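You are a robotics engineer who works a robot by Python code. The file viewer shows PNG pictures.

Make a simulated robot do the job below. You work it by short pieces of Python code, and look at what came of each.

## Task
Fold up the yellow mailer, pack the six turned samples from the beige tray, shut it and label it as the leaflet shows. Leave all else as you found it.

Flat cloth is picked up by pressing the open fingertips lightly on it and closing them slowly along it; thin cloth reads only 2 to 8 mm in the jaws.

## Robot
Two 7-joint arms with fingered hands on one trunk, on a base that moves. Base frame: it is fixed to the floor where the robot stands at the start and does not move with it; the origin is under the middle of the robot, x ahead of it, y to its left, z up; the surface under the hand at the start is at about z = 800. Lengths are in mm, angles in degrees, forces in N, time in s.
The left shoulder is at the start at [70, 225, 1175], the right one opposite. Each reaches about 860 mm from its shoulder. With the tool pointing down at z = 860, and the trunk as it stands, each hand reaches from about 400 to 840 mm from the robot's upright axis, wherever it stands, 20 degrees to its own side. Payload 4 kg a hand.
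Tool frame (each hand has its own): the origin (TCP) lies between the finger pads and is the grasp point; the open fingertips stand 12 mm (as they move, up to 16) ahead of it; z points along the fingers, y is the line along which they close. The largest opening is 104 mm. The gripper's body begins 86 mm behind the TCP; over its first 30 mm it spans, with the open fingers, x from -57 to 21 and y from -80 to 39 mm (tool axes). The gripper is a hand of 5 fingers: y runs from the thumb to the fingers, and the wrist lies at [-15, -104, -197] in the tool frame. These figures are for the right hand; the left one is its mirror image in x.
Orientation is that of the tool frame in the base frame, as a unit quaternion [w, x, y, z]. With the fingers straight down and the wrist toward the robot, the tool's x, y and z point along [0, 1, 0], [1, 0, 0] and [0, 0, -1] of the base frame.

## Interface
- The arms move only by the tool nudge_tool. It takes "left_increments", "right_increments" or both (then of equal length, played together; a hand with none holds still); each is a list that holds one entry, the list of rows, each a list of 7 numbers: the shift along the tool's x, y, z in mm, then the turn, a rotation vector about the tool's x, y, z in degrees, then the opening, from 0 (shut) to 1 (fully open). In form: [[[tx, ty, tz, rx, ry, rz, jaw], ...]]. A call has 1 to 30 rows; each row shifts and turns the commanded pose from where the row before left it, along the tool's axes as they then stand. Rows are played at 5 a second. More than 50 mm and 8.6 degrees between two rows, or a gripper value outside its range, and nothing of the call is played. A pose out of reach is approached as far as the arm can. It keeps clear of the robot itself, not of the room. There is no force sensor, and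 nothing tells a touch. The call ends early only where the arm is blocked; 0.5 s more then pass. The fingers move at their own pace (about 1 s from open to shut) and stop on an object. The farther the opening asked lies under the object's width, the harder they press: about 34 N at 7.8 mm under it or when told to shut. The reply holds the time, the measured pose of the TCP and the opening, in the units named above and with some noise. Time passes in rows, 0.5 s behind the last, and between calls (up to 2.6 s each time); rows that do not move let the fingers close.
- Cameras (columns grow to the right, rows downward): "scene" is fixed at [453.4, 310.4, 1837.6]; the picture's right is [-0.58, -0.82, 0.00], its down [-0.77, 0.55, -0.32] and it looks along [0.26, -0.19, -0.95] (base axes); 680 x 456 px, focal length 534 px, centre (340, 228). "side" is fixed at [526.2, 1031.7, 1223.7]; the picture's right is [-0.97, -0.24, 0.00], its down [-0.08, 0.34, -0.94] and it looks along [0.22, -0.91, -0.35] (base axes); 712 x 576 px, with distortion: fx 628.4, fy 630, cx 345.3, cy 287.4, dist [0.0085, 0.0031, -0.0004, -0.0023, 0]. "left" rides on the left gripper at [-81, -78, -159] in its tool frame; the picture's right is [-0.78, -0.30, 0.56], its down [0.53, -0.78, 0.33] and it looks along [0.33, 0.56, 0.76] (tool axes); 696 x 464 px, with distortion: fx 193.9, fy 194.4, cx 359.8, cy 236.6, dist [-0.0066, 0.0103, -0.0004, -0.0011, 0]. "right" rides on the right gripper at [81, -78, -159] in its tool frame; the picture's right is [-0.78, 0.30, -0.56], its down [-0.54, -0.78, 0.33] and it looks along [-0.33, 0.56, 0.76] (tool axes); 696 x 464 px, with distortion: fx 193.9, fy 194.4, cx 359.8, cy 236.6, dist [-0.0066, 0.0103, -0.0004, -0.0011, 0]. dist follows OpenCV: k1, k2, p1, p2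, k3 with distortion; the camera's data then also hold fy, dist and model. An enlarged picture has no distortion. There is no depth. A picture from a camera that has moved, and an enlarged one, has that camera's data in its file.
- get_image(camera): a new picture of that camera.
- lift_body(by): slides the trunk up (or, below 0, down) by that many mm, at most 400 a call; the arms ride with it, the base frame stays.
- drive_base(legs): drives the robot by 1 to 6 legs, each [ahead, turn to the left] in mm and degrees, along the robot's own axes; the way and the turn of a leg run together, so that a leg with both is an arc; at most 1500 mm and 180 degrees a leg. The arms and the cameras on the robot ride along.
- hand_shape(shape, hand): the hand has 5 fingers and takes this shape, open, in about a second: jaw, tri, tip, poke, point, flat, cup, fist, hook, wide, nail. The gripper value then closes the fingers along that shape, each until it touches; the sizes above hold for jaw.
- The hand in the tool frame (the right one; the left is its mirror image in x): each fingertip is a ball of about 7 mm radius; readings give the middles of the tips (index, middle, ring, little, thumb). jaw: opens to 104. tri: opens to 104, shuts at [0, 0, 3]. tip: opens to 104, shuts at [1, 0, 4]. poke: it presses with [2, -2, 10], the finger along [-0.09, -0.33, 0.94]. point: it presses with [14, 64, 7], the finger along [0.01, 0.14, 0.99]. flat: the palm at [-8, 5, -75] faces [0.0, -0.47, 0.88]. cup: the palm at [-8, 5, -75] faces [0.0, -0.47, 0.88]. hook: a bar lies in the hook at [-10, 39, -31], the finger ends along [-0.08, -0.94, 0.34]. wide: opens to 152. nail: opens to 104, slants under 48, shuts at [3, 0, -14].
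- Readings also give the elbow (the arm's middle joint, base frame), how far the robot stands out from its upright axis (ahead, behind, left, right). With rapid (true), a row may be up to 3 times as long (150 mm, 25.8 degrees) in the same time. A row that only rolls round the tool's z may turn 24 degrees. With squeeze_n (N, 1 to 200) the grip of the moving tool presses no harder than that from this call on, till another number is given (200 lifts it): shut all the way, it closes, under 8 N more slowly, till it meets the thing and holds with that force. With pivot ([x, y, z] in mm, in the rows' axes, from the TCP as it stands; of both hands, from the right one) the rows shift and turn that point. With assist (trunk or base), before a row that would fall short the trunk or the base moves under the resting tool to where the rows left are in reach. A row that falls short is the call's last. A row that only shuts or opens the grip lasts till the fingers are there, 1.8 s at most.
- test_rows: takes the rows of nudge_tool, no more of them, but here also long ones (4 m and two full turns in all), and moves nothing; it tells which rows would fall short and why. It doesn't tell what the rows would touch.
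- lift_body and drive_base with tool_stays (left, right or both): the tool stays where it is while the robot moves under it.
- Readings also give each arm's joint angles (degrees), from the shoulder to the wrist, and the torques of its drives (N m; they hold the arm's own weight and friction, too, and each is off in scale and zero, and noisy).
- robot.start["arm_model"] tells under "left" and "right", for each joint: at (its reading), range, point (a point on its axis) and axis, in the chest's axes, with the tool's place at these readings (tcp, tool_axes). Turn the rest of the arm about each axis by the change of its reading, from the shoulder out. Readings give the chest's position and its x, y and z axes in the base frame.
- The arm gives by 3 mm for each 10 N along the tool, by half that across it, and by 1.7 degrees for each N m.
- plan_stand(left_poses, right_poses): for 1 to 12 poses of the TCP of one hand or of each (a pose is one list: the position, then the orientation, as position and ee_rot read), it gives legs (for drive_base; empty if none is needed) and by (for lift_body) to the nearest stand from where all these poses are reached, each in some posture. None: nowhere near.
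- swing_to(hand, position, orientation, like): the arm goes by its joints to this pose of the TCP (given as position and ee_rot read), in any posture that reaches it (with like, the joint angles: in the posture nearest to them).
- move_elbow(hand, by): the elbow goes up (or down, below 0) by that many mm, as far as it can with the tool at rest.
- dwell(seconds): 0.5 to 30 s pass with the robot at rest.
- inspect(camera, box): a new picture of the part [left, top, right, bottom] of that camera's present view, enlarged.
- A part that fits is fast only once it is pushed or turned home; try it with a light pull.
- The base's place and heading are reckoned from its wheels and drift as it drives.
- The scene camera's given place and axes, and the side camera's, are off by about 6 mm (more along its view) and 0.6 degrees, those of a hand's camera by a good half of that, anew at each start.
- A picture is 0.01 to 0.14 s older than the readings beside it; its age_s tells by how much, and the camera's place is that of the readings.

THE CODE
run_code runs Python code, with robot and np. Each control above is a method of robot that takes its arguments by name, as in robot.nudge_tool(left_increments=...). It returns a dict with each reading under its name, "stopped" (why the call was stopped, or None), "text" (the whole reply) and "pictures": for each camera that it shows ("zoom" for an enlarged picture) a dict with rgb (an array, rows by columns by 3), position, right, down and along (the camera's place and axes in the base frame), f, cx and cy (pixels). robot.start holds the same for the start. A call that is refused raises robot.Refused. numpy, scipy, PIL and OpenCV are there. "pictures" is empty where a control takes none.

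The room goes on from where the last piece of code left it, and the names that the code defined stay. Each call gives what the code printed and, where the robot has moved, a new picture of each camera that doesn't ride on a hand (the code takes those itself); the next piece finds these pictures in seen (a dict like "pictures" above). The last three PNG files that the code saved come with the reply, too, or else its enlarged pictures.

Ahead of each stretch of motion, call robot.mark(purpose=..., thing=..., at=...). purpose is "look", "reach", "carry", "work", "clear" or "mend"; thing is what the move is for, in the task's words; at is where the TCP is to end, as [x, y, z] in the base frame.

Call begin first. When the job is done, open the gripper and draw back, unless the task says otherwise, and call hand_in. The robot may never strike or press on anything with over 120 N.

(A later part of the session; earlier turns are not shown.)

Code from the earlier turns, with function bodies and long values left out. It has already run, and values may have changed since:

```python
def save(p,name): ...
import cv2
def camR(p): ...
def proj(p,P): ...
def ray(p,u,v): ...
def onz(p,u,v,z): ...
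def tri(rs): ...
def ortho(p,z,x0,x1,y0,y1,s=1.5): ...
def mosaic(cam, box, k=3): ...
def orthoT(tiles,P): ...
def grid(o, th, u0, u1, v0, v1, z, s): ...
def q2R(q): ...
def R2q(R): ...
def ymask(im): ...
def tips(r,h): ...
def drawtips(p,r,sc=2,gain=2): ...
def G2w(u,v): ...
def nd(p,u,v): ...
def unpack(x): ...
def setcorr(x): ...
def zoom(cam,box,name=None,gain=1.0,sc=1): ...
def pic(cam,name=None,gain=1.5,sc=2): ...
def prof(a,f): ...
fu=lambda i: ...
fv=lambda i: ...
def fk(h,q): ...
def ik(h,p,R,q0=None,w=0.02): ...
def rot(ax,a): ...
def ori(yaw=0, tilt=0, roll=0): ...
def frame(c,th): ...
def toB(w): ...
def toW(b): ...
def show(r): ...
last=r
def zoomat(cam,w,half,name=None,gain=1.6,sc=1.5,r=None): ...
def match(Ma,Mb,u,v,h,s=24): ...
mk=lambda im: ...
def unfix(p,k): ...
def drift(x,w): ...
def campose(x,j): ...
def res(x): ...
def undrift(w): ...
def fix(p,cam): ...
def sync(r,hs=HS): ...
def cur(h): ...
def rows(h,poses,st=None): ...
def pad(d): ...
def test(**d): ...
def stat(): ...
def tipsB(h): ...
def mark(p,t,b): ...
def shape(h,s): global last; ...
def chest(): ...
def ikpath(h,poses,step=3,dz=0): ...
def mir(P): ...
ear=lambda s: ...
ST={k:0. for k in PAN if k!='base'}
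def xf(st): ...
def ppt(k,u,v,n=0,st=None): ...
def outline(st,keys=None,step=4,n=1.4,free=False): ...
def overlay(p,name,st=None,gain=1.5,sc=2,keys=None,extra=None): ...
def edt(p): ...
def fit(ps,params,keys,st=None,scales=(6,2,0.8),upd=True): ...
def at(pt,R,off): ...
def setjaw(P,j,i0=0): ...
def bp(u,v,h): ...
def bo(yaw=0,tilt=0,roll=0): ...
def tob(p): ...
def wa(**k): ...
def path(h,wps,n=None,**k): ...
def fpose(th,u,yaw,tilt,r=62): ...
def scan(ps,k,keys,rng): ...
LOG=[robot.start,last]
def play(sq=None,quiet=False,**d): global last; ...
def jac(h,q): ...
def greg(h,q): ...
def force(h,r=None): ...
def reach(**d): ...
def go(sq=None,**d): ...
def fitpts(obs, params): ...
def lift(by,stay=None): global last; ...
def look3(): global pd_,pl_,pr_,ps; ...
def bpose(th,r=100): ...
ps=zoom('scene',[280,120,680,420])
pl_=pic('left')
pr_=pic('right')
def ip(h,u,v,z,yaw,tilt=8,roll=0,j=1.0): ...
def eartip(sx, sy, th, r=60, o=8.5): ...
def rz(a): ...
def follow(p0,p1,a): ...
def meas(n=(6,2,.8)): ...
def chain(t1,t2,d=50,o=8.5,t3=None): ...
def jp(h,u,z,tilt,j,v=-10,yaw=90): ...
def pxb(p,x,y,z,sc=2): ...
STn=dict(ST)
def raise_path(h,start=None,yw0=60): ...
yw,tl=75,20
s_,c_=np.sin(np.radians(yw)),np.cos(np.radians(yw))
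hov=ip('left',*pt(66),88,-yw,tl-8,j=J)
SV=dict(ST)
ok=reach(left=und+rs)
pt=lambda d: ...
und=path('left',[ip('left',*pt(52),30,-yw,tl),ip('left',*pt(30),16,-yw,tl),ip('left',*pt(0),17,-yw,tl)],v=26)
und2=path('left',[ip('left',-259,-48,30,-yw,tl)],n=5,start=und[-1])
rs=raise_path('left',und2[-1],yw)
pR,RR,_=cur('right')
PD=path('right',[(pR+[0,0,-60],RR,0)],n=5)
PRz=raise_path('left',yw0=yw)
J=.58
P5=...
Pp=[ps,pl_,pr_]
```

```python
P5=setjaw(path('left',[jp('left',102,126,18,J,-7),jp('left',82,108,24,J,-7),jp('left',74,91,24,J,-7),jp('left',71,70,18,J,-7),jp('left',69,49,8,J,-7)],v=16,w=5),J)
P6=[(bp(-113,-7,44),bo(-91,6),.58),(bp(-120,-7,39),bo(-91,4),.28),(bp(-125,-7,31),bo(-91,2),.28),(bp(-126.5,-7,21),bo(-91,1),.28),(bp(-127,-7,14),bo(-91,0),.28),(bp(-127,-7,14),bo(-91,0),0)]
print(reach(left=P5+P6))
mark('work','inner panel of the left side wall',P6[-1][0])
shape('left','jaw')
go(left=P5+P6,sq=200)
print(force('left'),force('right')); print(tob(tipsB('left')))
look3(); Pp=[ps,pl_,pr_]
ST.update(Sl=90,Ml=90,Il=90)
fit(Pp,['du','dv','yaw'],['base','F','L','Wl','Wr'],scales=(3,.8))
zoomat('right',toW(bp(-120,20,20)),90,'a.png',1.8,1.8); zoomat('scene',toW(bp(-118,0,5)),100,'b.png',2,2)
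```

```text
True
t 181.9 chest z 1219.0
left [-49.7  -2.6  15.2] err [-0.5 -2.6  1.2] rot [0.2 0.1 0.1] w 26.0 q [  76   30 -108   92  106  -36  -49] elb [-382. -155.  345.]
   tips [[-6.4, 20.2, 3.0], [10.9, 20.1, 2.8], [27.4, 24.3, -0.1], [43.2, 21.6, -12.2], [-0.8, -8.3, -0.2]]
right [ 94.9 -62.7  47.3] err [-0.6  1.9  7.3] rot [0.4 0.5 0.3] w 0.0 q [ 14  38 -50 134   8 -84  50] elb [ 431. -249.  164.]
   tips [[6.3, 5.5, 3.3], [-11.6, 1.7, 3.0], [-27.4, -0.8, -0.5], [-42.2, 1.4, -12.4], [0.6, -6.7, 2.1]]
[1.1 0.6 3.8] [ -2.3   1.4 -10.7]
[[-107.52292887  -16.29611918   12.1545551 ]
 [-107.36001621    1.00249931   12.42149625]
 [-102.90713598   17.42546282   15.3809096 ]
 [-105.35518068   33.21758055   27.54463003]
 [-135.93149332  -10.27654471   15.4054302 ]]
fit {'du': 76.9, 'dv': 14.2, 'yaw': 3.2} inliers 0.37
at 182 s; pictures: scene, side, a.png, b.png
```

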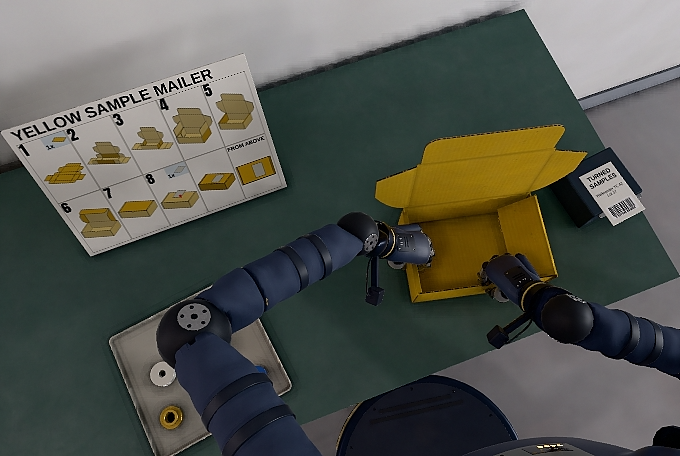

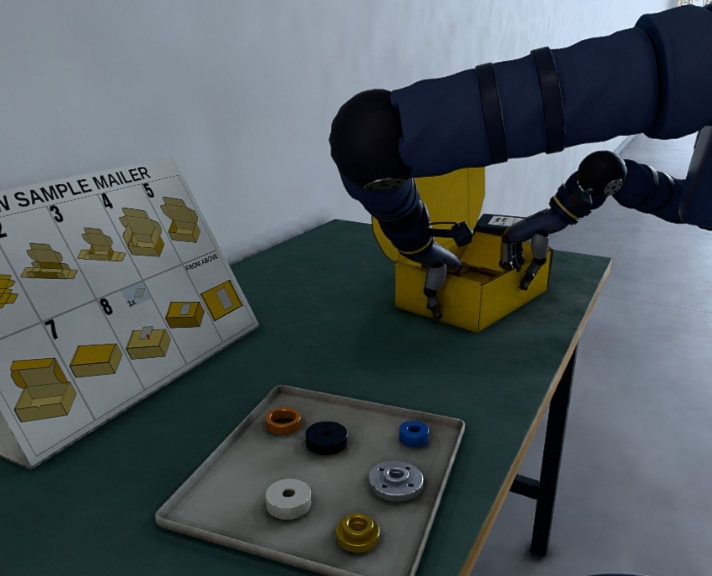

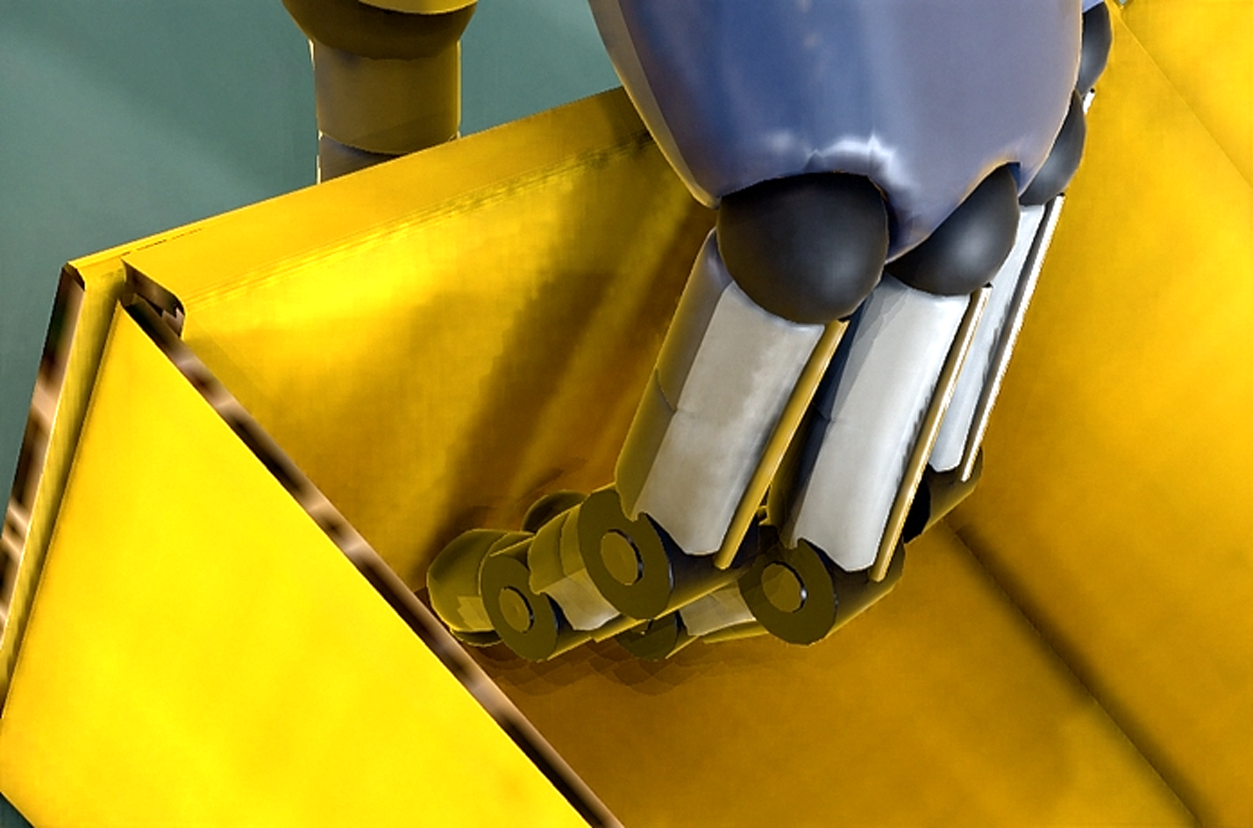

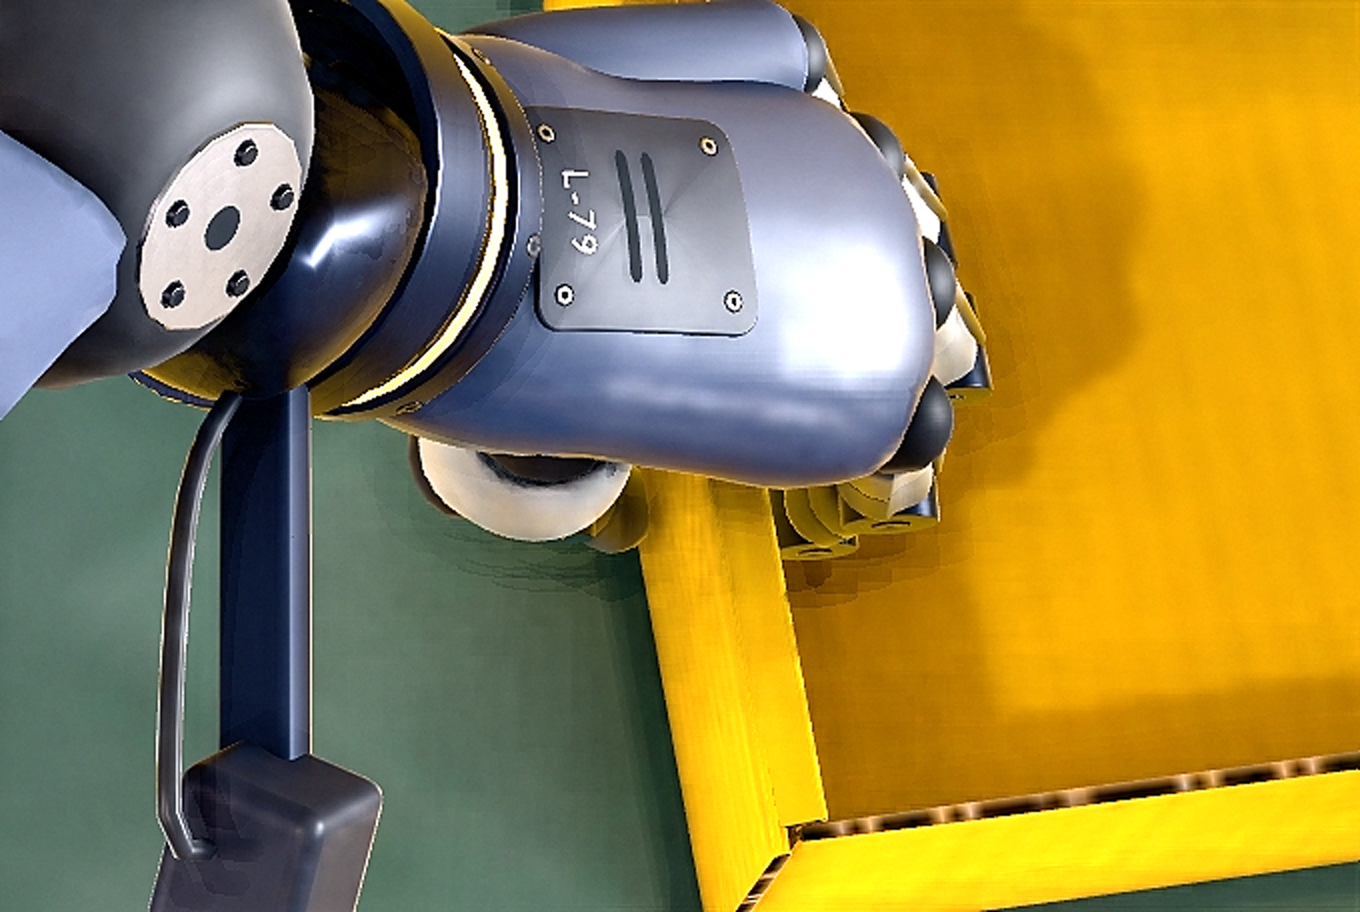

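```python
r=robot.get_image(camera='right'); print(r['text'][:1500])
zoomat('right',toW(bp(-116,45,5)),50,'a.png',2.2,1.8)
for L in LOG[-16:]: print(L['clock'],L['left_gripper_width'],L['right_gripper_width'])
```

```text
taken
140.6 0.0 95.7
144.4 0.0 60.8
148.3 0.0 18.8
149.0 0.0 14.0
150.1 0.0 11.8
153.6 0.0 12.4
154.5 0.0 11.0
157.7 0.0 43.7
159.7 43.5 43.7
163.7 43.7 43.7
166.2 43.7 0.0
169.7 0.0 0.0
171.4 0.0 0.0
173.5 96.2 0.0
176.3 0.1 0.0
181.9 26.0 0.0
at 182 s; pictures: a.png
```

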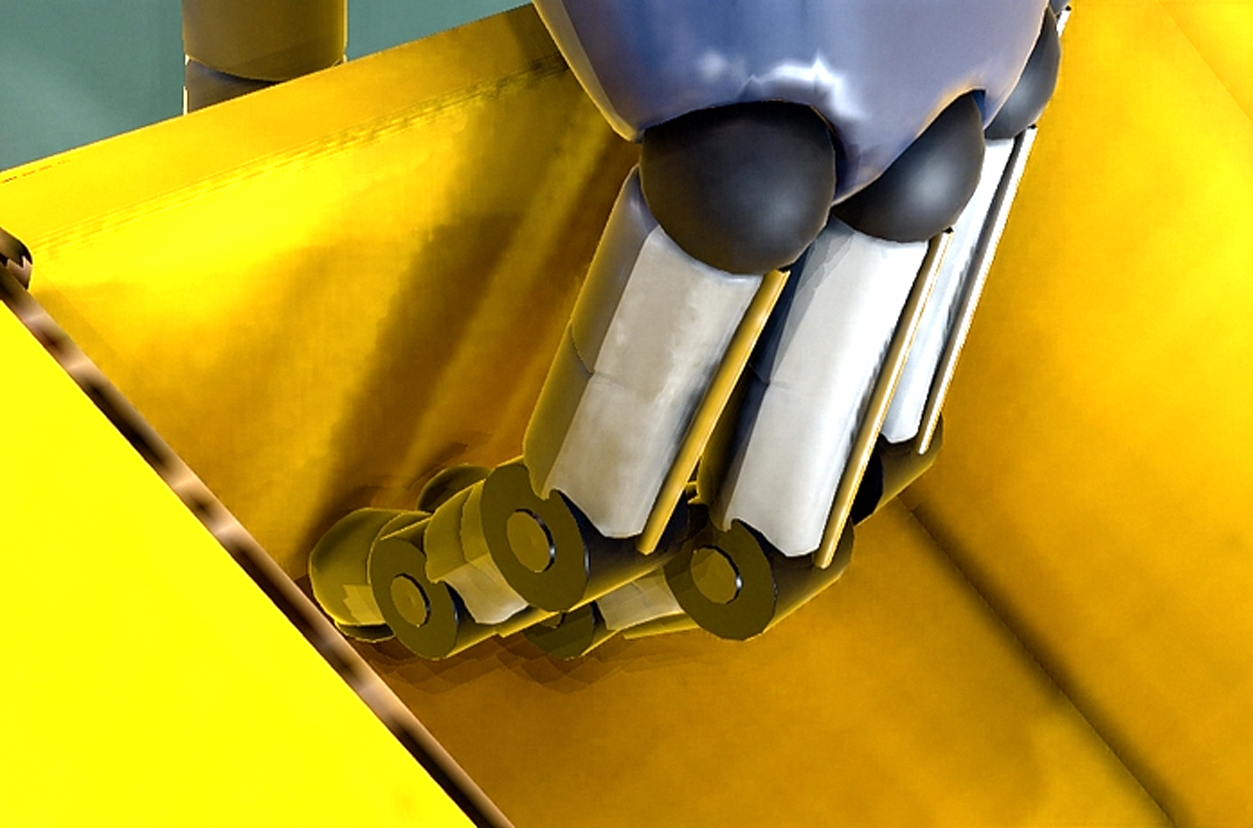

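```python
p,R,_=cur('left')
mark('work','tabs of the left side wall',p)
P7=[(bp(-128,-7,15),bo(-91,3),0),(bp(-129,-7,15.5),bo(-91,6),0),(bp(-129,-7,15.5),bo(-91,6),0)]
go(left=P7,sq=200)
print(force('left'),force('right')); print(tob(tipsB('left')))
zoomat('right',toW(bp(-120,20,20)),90,'a.png',1.8,1.8)
```

```text
t 183.5 chest z 1219.0
left [-51.7  -2.1  15.9] err [-0.2 -2.2  0.4] rot [0.1 0.5 0.3] w 13.4 q [  72   34 -103   91  111  -37  -58] elb [-397. -172.  326.]
   tips [[-5.1, 14.1, 2.8], [10.1, 15.0, 2.5], [28.3, 14.8, -0.1], [43.5, 15.4, -11.9], [-1.1, -3.9, 0.0]]
right [ 97.  -63.8  44.5] err [1.5 0.9 4.5] rot [0.5 0.3 0.1] w 0.0 q [ 14  38 -50 134   8 -84  50] elb [ 434. -254.  161.]
   tips [[6.3, 5.5, 3.3], [-10.3, 1.1, 3.0], [-26.9, -2.1, -1.0], [-42.2, 1.4, -12.4], [0.6, -6.7, 2.1]]
[ 4.5 -0.1  4.4] [ -3.6   1.2 -11.2]
[[-115.05797166  -14.41732229   14.4579297 ]
 [-114.00632506    0.76991024   14.88455319]
 [-114.23469574   18.96698722   17.50261276]
 [-114.59012491   34.14031075   29.3467642 ]
 [-133.194076    -10.19936086   15.52118917]]
at 184 s; pictures: scene, side, a.png
```

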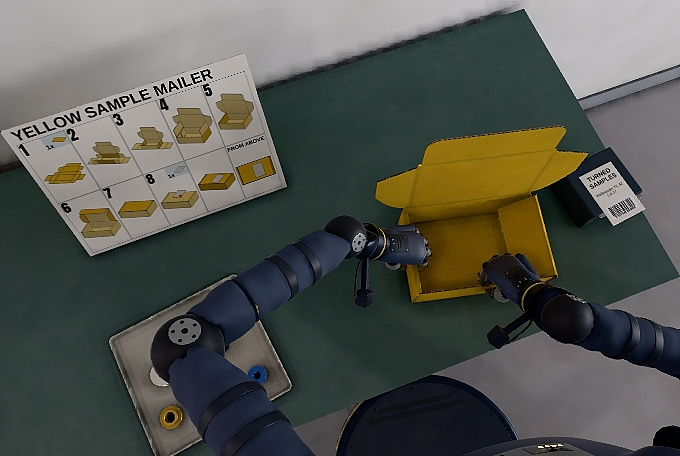

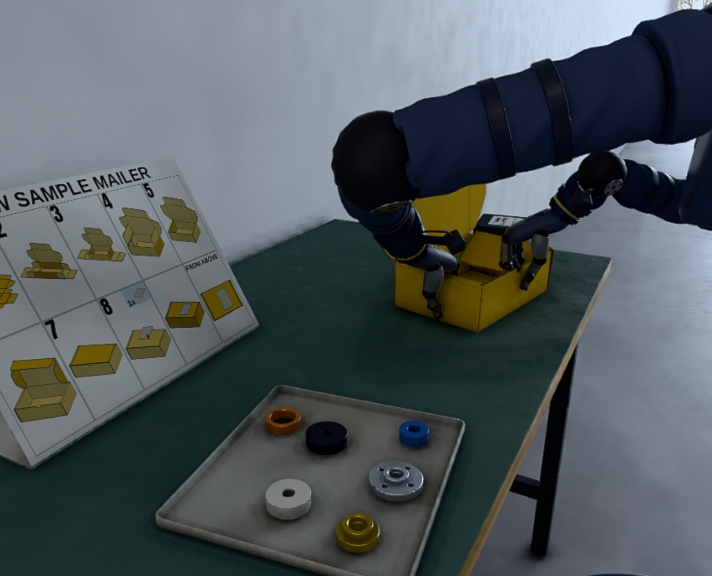

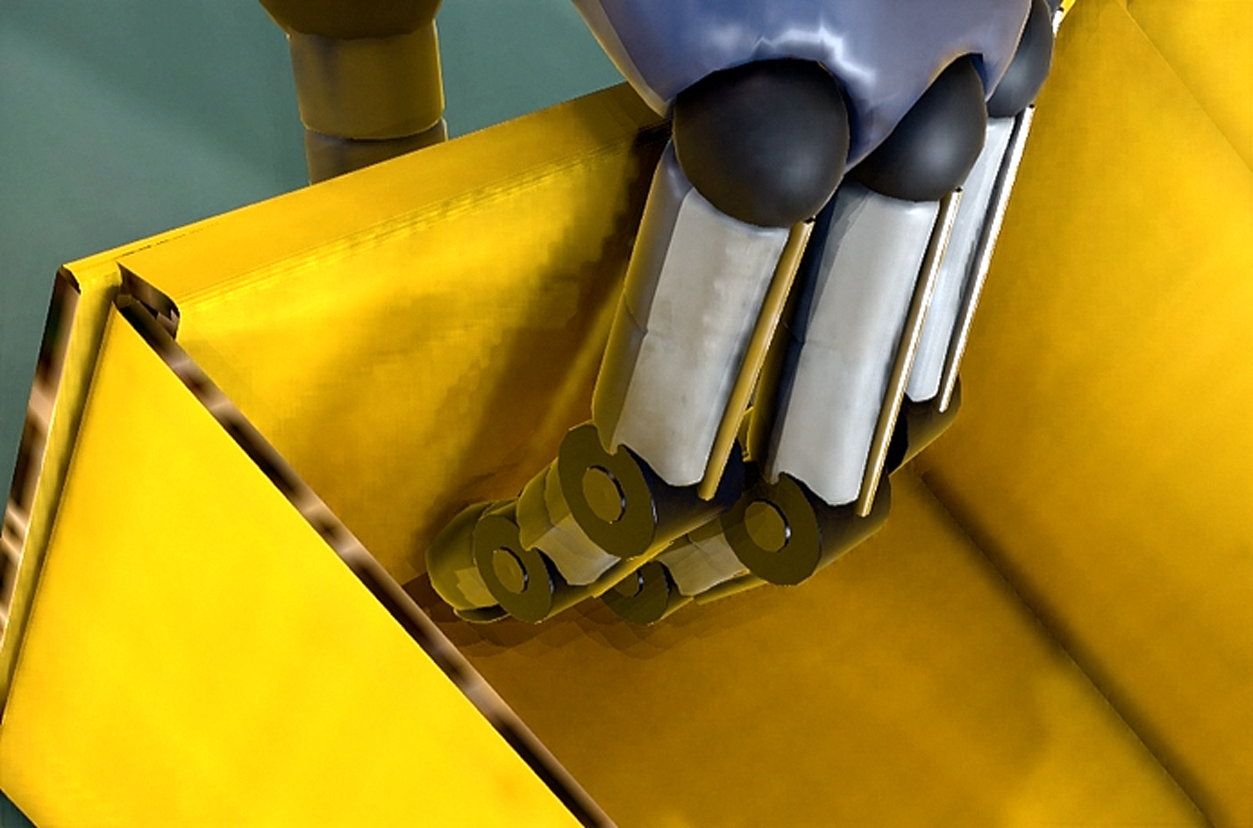

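```python
pR,RR,_=cur('right'); J=.42
p0=pR+[0,0,6]
A0=[(p0,RR,0),(p0,RR,J)]
A1=path('right',[(p0+[0,2,35],RR,J),(p0+[10,12,62],rz(6)@RR,J),(bp(75,-35,112),bo(52),J),(bp(120,-10,104),bo(89),J),(bp(122,-10,70),bo(91),J),(bp(122,-10,44),bo(91),J)],v=34,w=7.5,start=A0[-1])
A2=[(bp(123,-10,36),bo(91),.26),(bp(124,-10,26),bo(91),.26),(bp(125,-10,17),bo(91),.26),(bp(125,-10,17),bo(91),0)]
print(len(A1),reach(right=A0+A1+A2))
mark('mend','inner panel of the right side wall',A2[-1][0])
go(right=A0+A1+A2,sq=200)
print(force('left'),force('right')); print(tob(tipsB('right'))); print(tob(tipsB('left')))
look3(); Pp=[ps,pl_,pr_]
ST.update(Sr=90,Mr=90,Ir=90)
fit(Pp,['du','dv','yaw'],['base','F','L','Wl','Wr'],scales=(3,.8))
pz=zoomat('scene',toW(bp(118,-40,5)),60,'b.png',2,2); overlay(pl_,'a.png')
```

```text
14 True
t 189.6 chest z 1221.1
left [-54.2  -1.4  17.2] err [-2.7 -1.5  1.7] rot [-0.   0.5  0.5] w 11.5 q [  71   34 -103   91  111  -36  -58] elb [-399. -175.  327.]
   tips [[-4.7, 15.1, 3.3], [11.2, 12.6, 2.2], [26.4, 11.1, -0.5], [41.6, 11.9, -11.6], [-2.3, -2.0, -0.3]]
right [206.5  13.3  15.7] err [ 4.2  2.2 -1.3] rot [-0.1 -0.4 -0. ] w 18.3 q [ 27  54 -43  99  89 -67 -62] elb [ 490. -214.  247.]
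   tips [[8.0, 8.6, 1.9], [-10.9, 13.7, 1.3], [-27.1, 17.0, -0.7], [-43.0, 18.7, -11.7], [1.0, -8.6, 0.0]]
[9.5 0.9 2.1] [-7.5 -0.1 -0.8]
[[120.85962703 -16.19399936  13.76113991]
 [115.43827538   2.6187429   14.28044212]
 [111.85250558  18.76544995  16.21850982]
 [109.81004288  34.66005076  27.16793955]
 [137.92599798  -8.90083874  15.7608376 ]]
[[-116.48769426  -13.18167665   15.34897116]
 [-118.94702279    2.73949905   16.20796338]
 [-120.56879222   17.95344767   18.75465363]
 [-120.6990115    33.15405702   29.88185086]
 [-133.83154779  -10.6358469    17.30843425]]
fit {'du': 72.0, 'dv': 37.0, 'yaw': 13.3} inliers 0.45
at 190 s; pictures: scene, side, b.png, a.png
```

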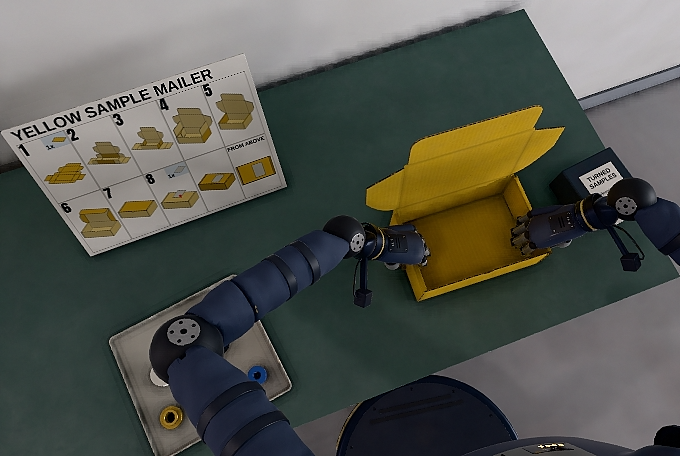

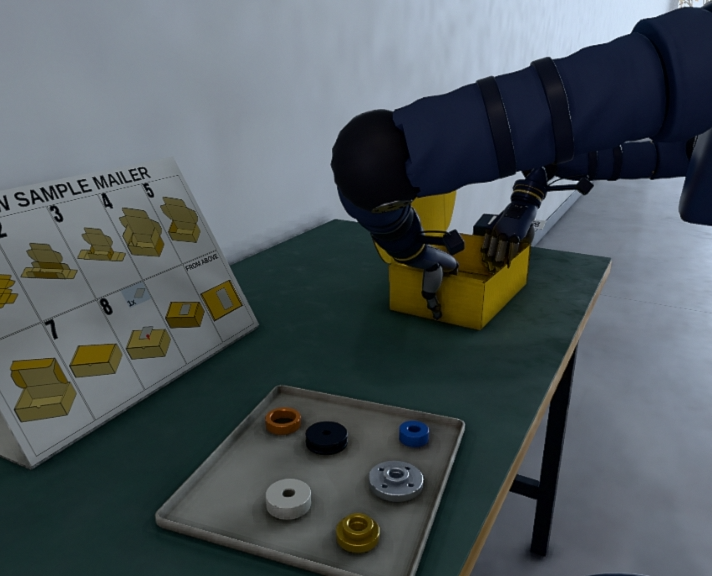

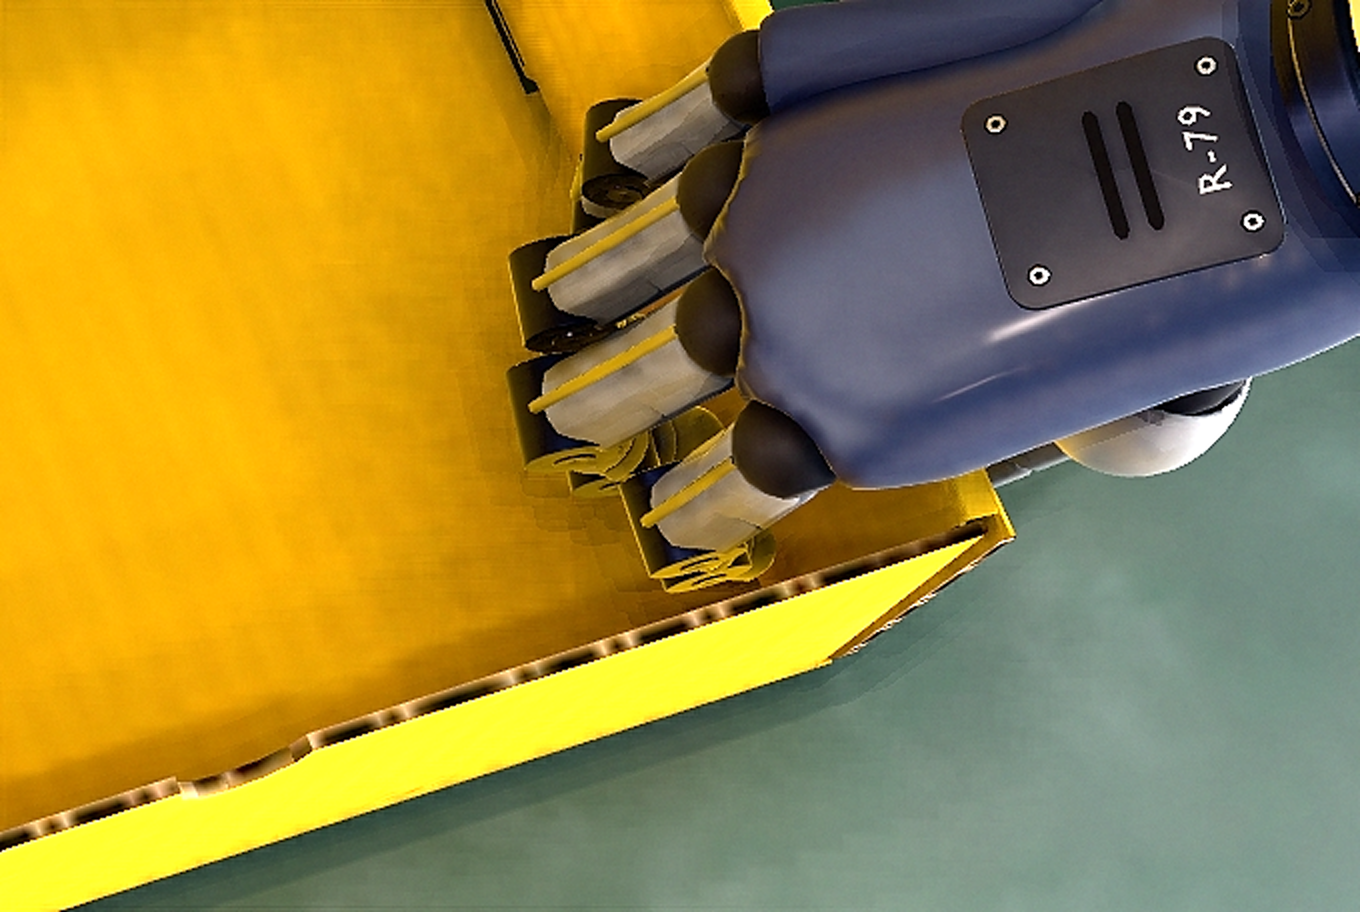

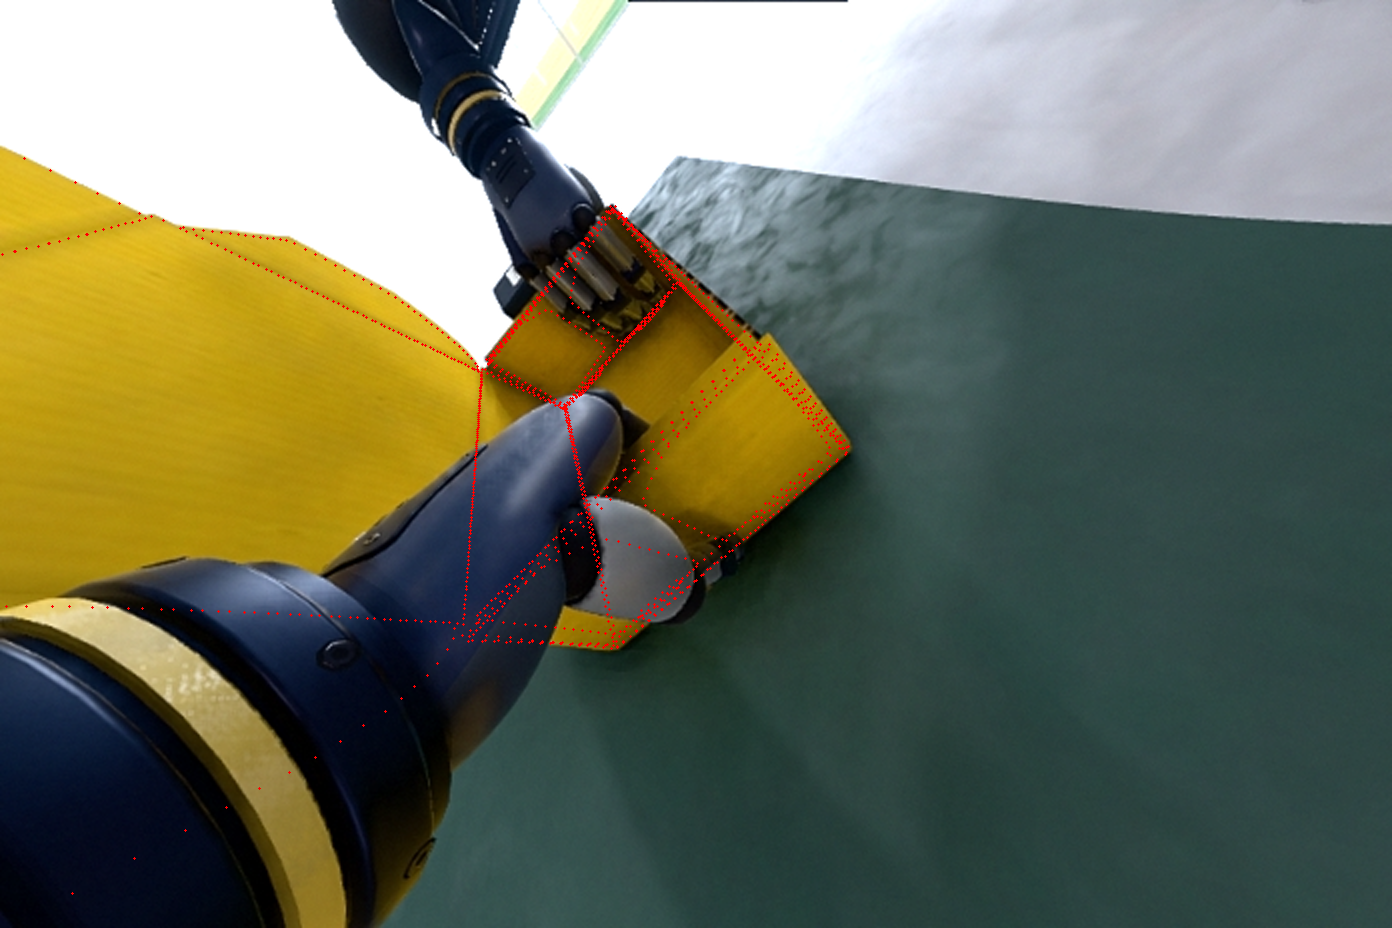

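```python
fit([ps,pl_,pr_],['F'],['F'],scales=(3,0.8)); fit([ps,pl_,pr_],['B','L'],['L','T','Wl','Wr'],scales=(4,0.8))
zoomat('left',toW(bp(120,43,5)),30,'a.png',2.0,1.8)
zoomat('right',toW(bp(-120,43,5)),30,'b.png',2.0,1.8)
pz=zoomat('scene',toW(bp(120,45,3)),20)
im=np.clip(pz['rgb'].astype(float)*2.4,0,255).astype(np.uint8); uv=proj(pz,toW(bp(120,45,3)))[0]
x,y=int(uv[0]),int(uv[1]); save(cv2.resize(im[y-90:y+90,x-110:x+110],None,fx=5,fy=5,interpolation=cv2.INTER_CUBIC),'c.png')
```

```text
fit {'F': 90.2} inliers 0.75
fit {'B': 84.0, 'L': 0.3} inliers 0.36
at 190 s; pictures: a.png, b.png, c.png
```

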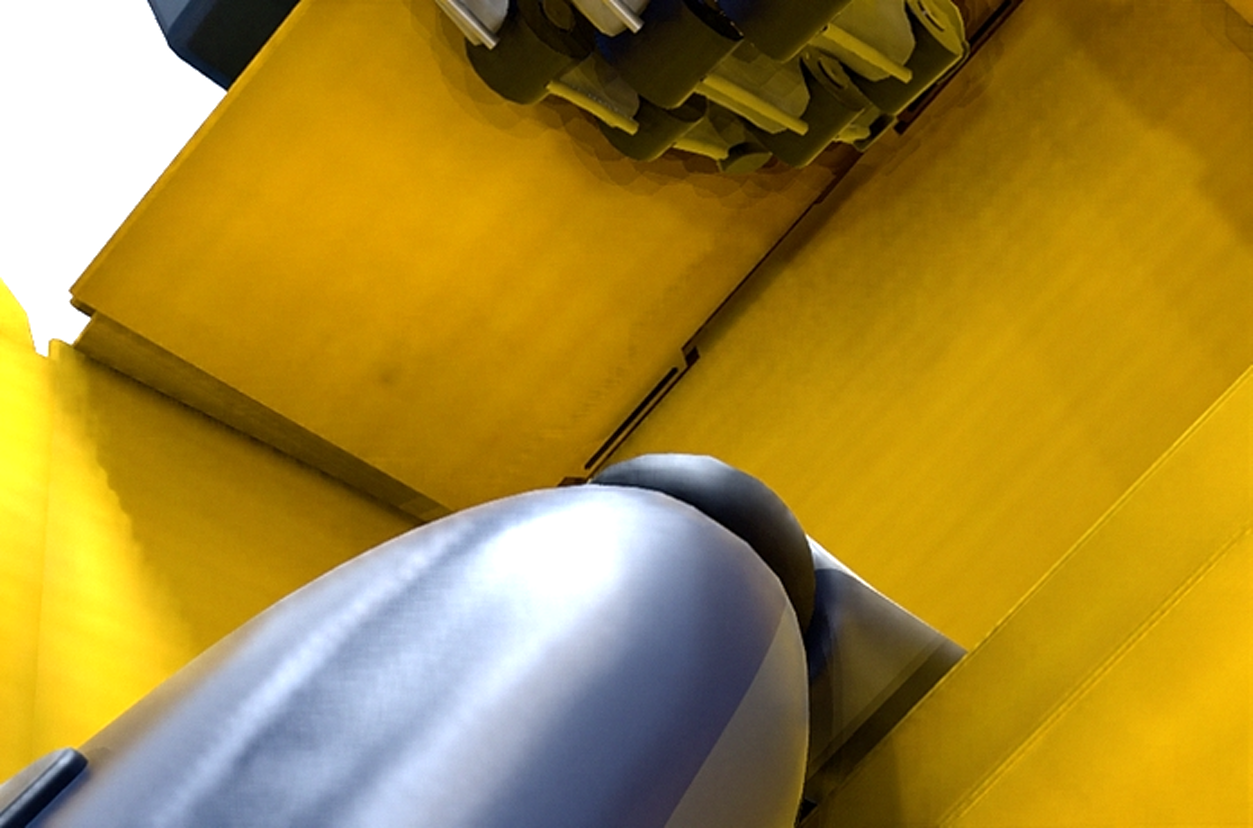

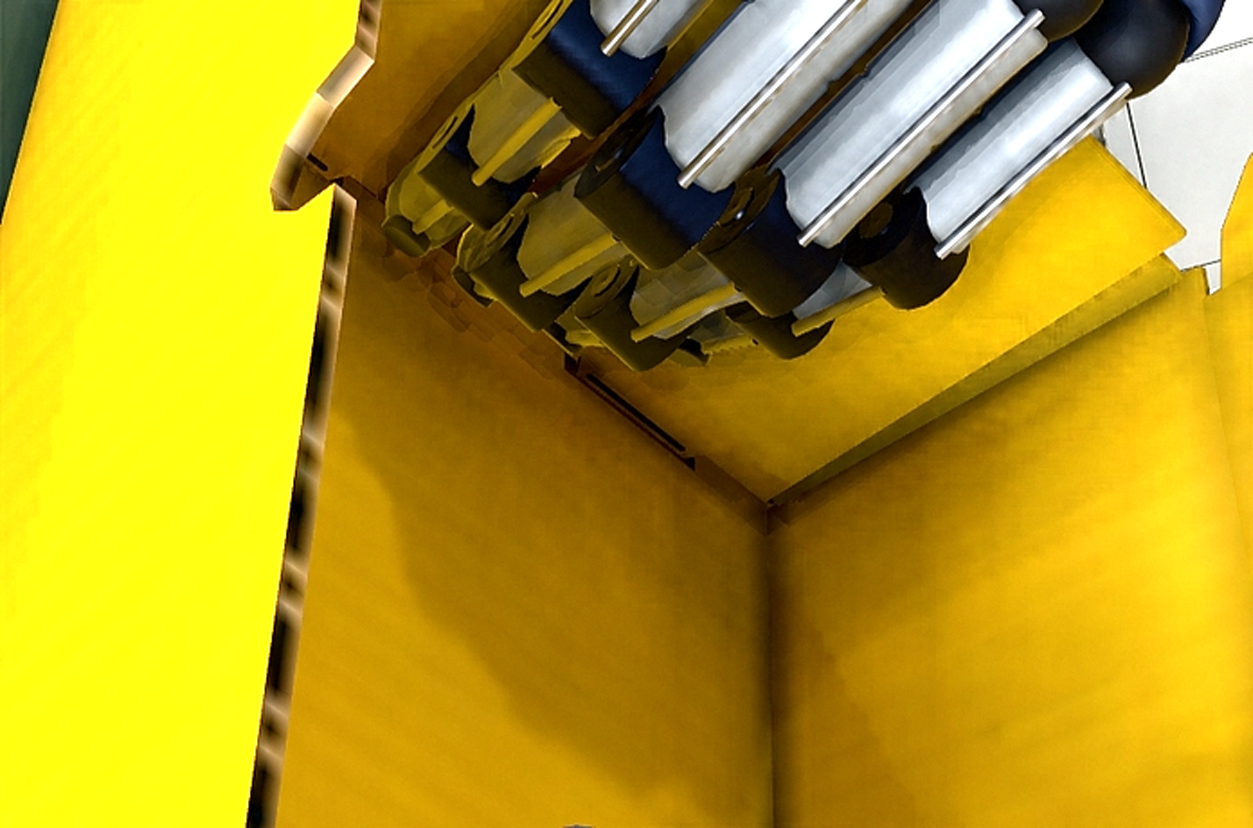

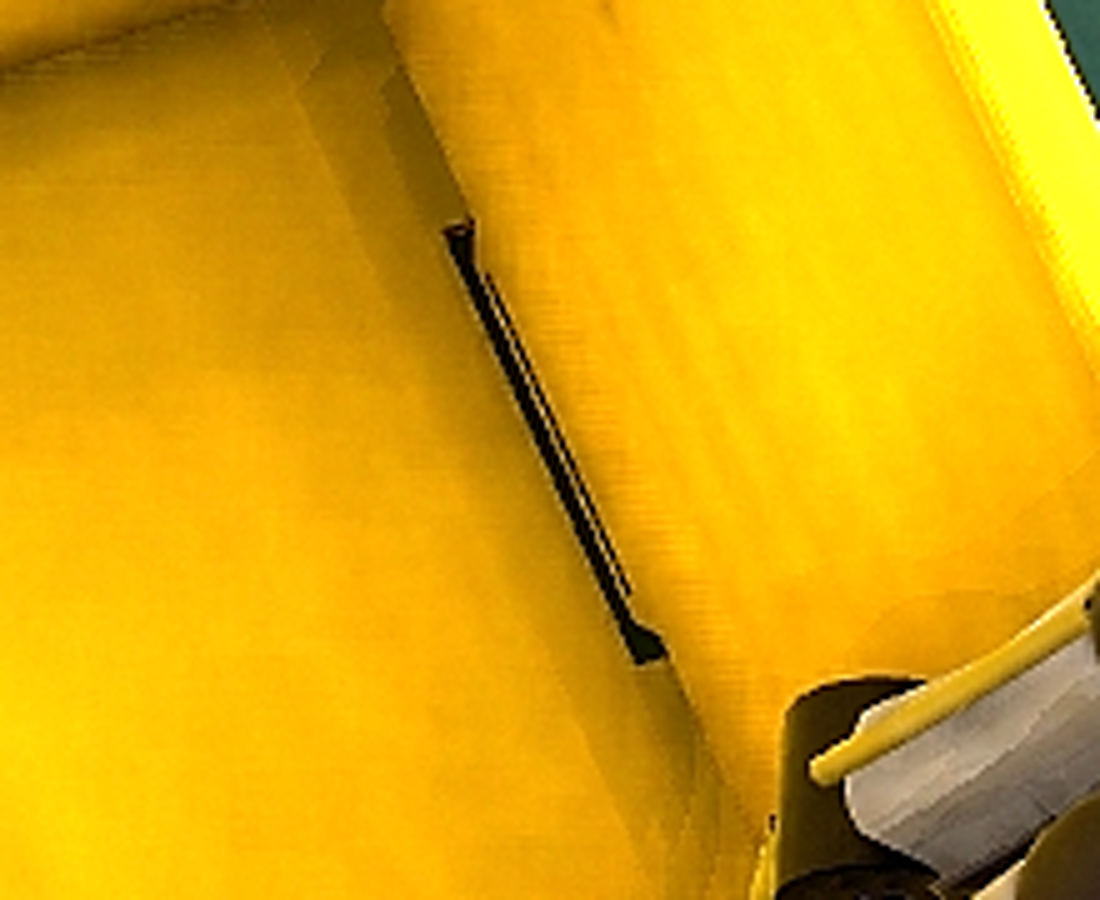

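```python
J=.42; D={}
for h,s in (('left',-1),('right',1)):
    p,R,_=cur(h); p1=toB(np.array(last[h+'_position']))*.5+p*.5
    top=jp(h,122.5,100,8,J,v=-8)
    D[h]=[(p,R,J)]+path(h,[(p+[0,0,45],R,J),(p+[s*3,0,86],R,J),top],v=30,w=5,start=(p,R,J))
n=max(len(v) for v in D.values()); print({h:len(v) for h,v in D.items()})
mark('reach','tops of the side walls',D['right'][-1][0])
go(**D)
look3(); Pp=[ps,pl_,pr_]
fit(Pp,['du','dv','yaw'],['base','F','L','Wl','Wr','Sl','Sr'],scales=(3,.8))
print(np.round(tob(tipsB('right')),1)); print(np.round(tob(tipsB('left')),1))
zoomat('left',toW(bp(120,0,40)),100,'a.png',2.0,1.8)
zoomat('right',toW(bp(-120,0,40)),100,'b.png',2.0,1.8)
zoomat('side',toW(bp(0,0,60)),160,'c.png',2.0,1.6)
```

```text
{'left': 8, 'right': 8}
t 192.5 chest z 1224.8
left [-71.3  -8.1 101.6] err [ 2.3 -2.6  2.1] rot [-0.1  0.1 -0. ] w 42.6 q [  81   43 -104  106  105  -32  -37] elb [-440. -202.  381.]
   tips [[-6.0, 29.7, 4.2], [10.6, 28.9, 3.7], [26.7, 29.0, -0.3], [42.2, 31.4, -11.8], [0.2, -29.8, 3.2]]
right [219.3  64.   99.4] err [-2.1  0.  -0.1] rot [-0.1  0.2  0.3] w 44.1 q [ 39  50 -38  86 103 -84 -76] elb [ 474. -170.  263.]
   tips [[5.7, 28.7, 3.2], [-11.4, 29.3, 3.3], [-27.5, 29.7, 1.0], [-42.8, 31.6, -12.1], [0.1, -29.7, 3.0]]
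fit {'du': 71.6, 'dv': 36.6, 'yaw': 13.5} inliers 0.46
[[121.1 -13.5 100.4]
 [120.4   3.6 100.3]
 [120.3  19.7 102.6]
 [120.3  35.  115.9]
 [178.9  -7.8  92.2]]
[[-119.5  -16.3  101.5]
 [-120.3    0.3  101.9]
 [-120.7   16.4  105.9]
 [-119.8   31.9  117.6]
 [-178.5   -9.9   94.3]]
at 193 s; pictures: scene, side, a.png, b.png, c.png
```

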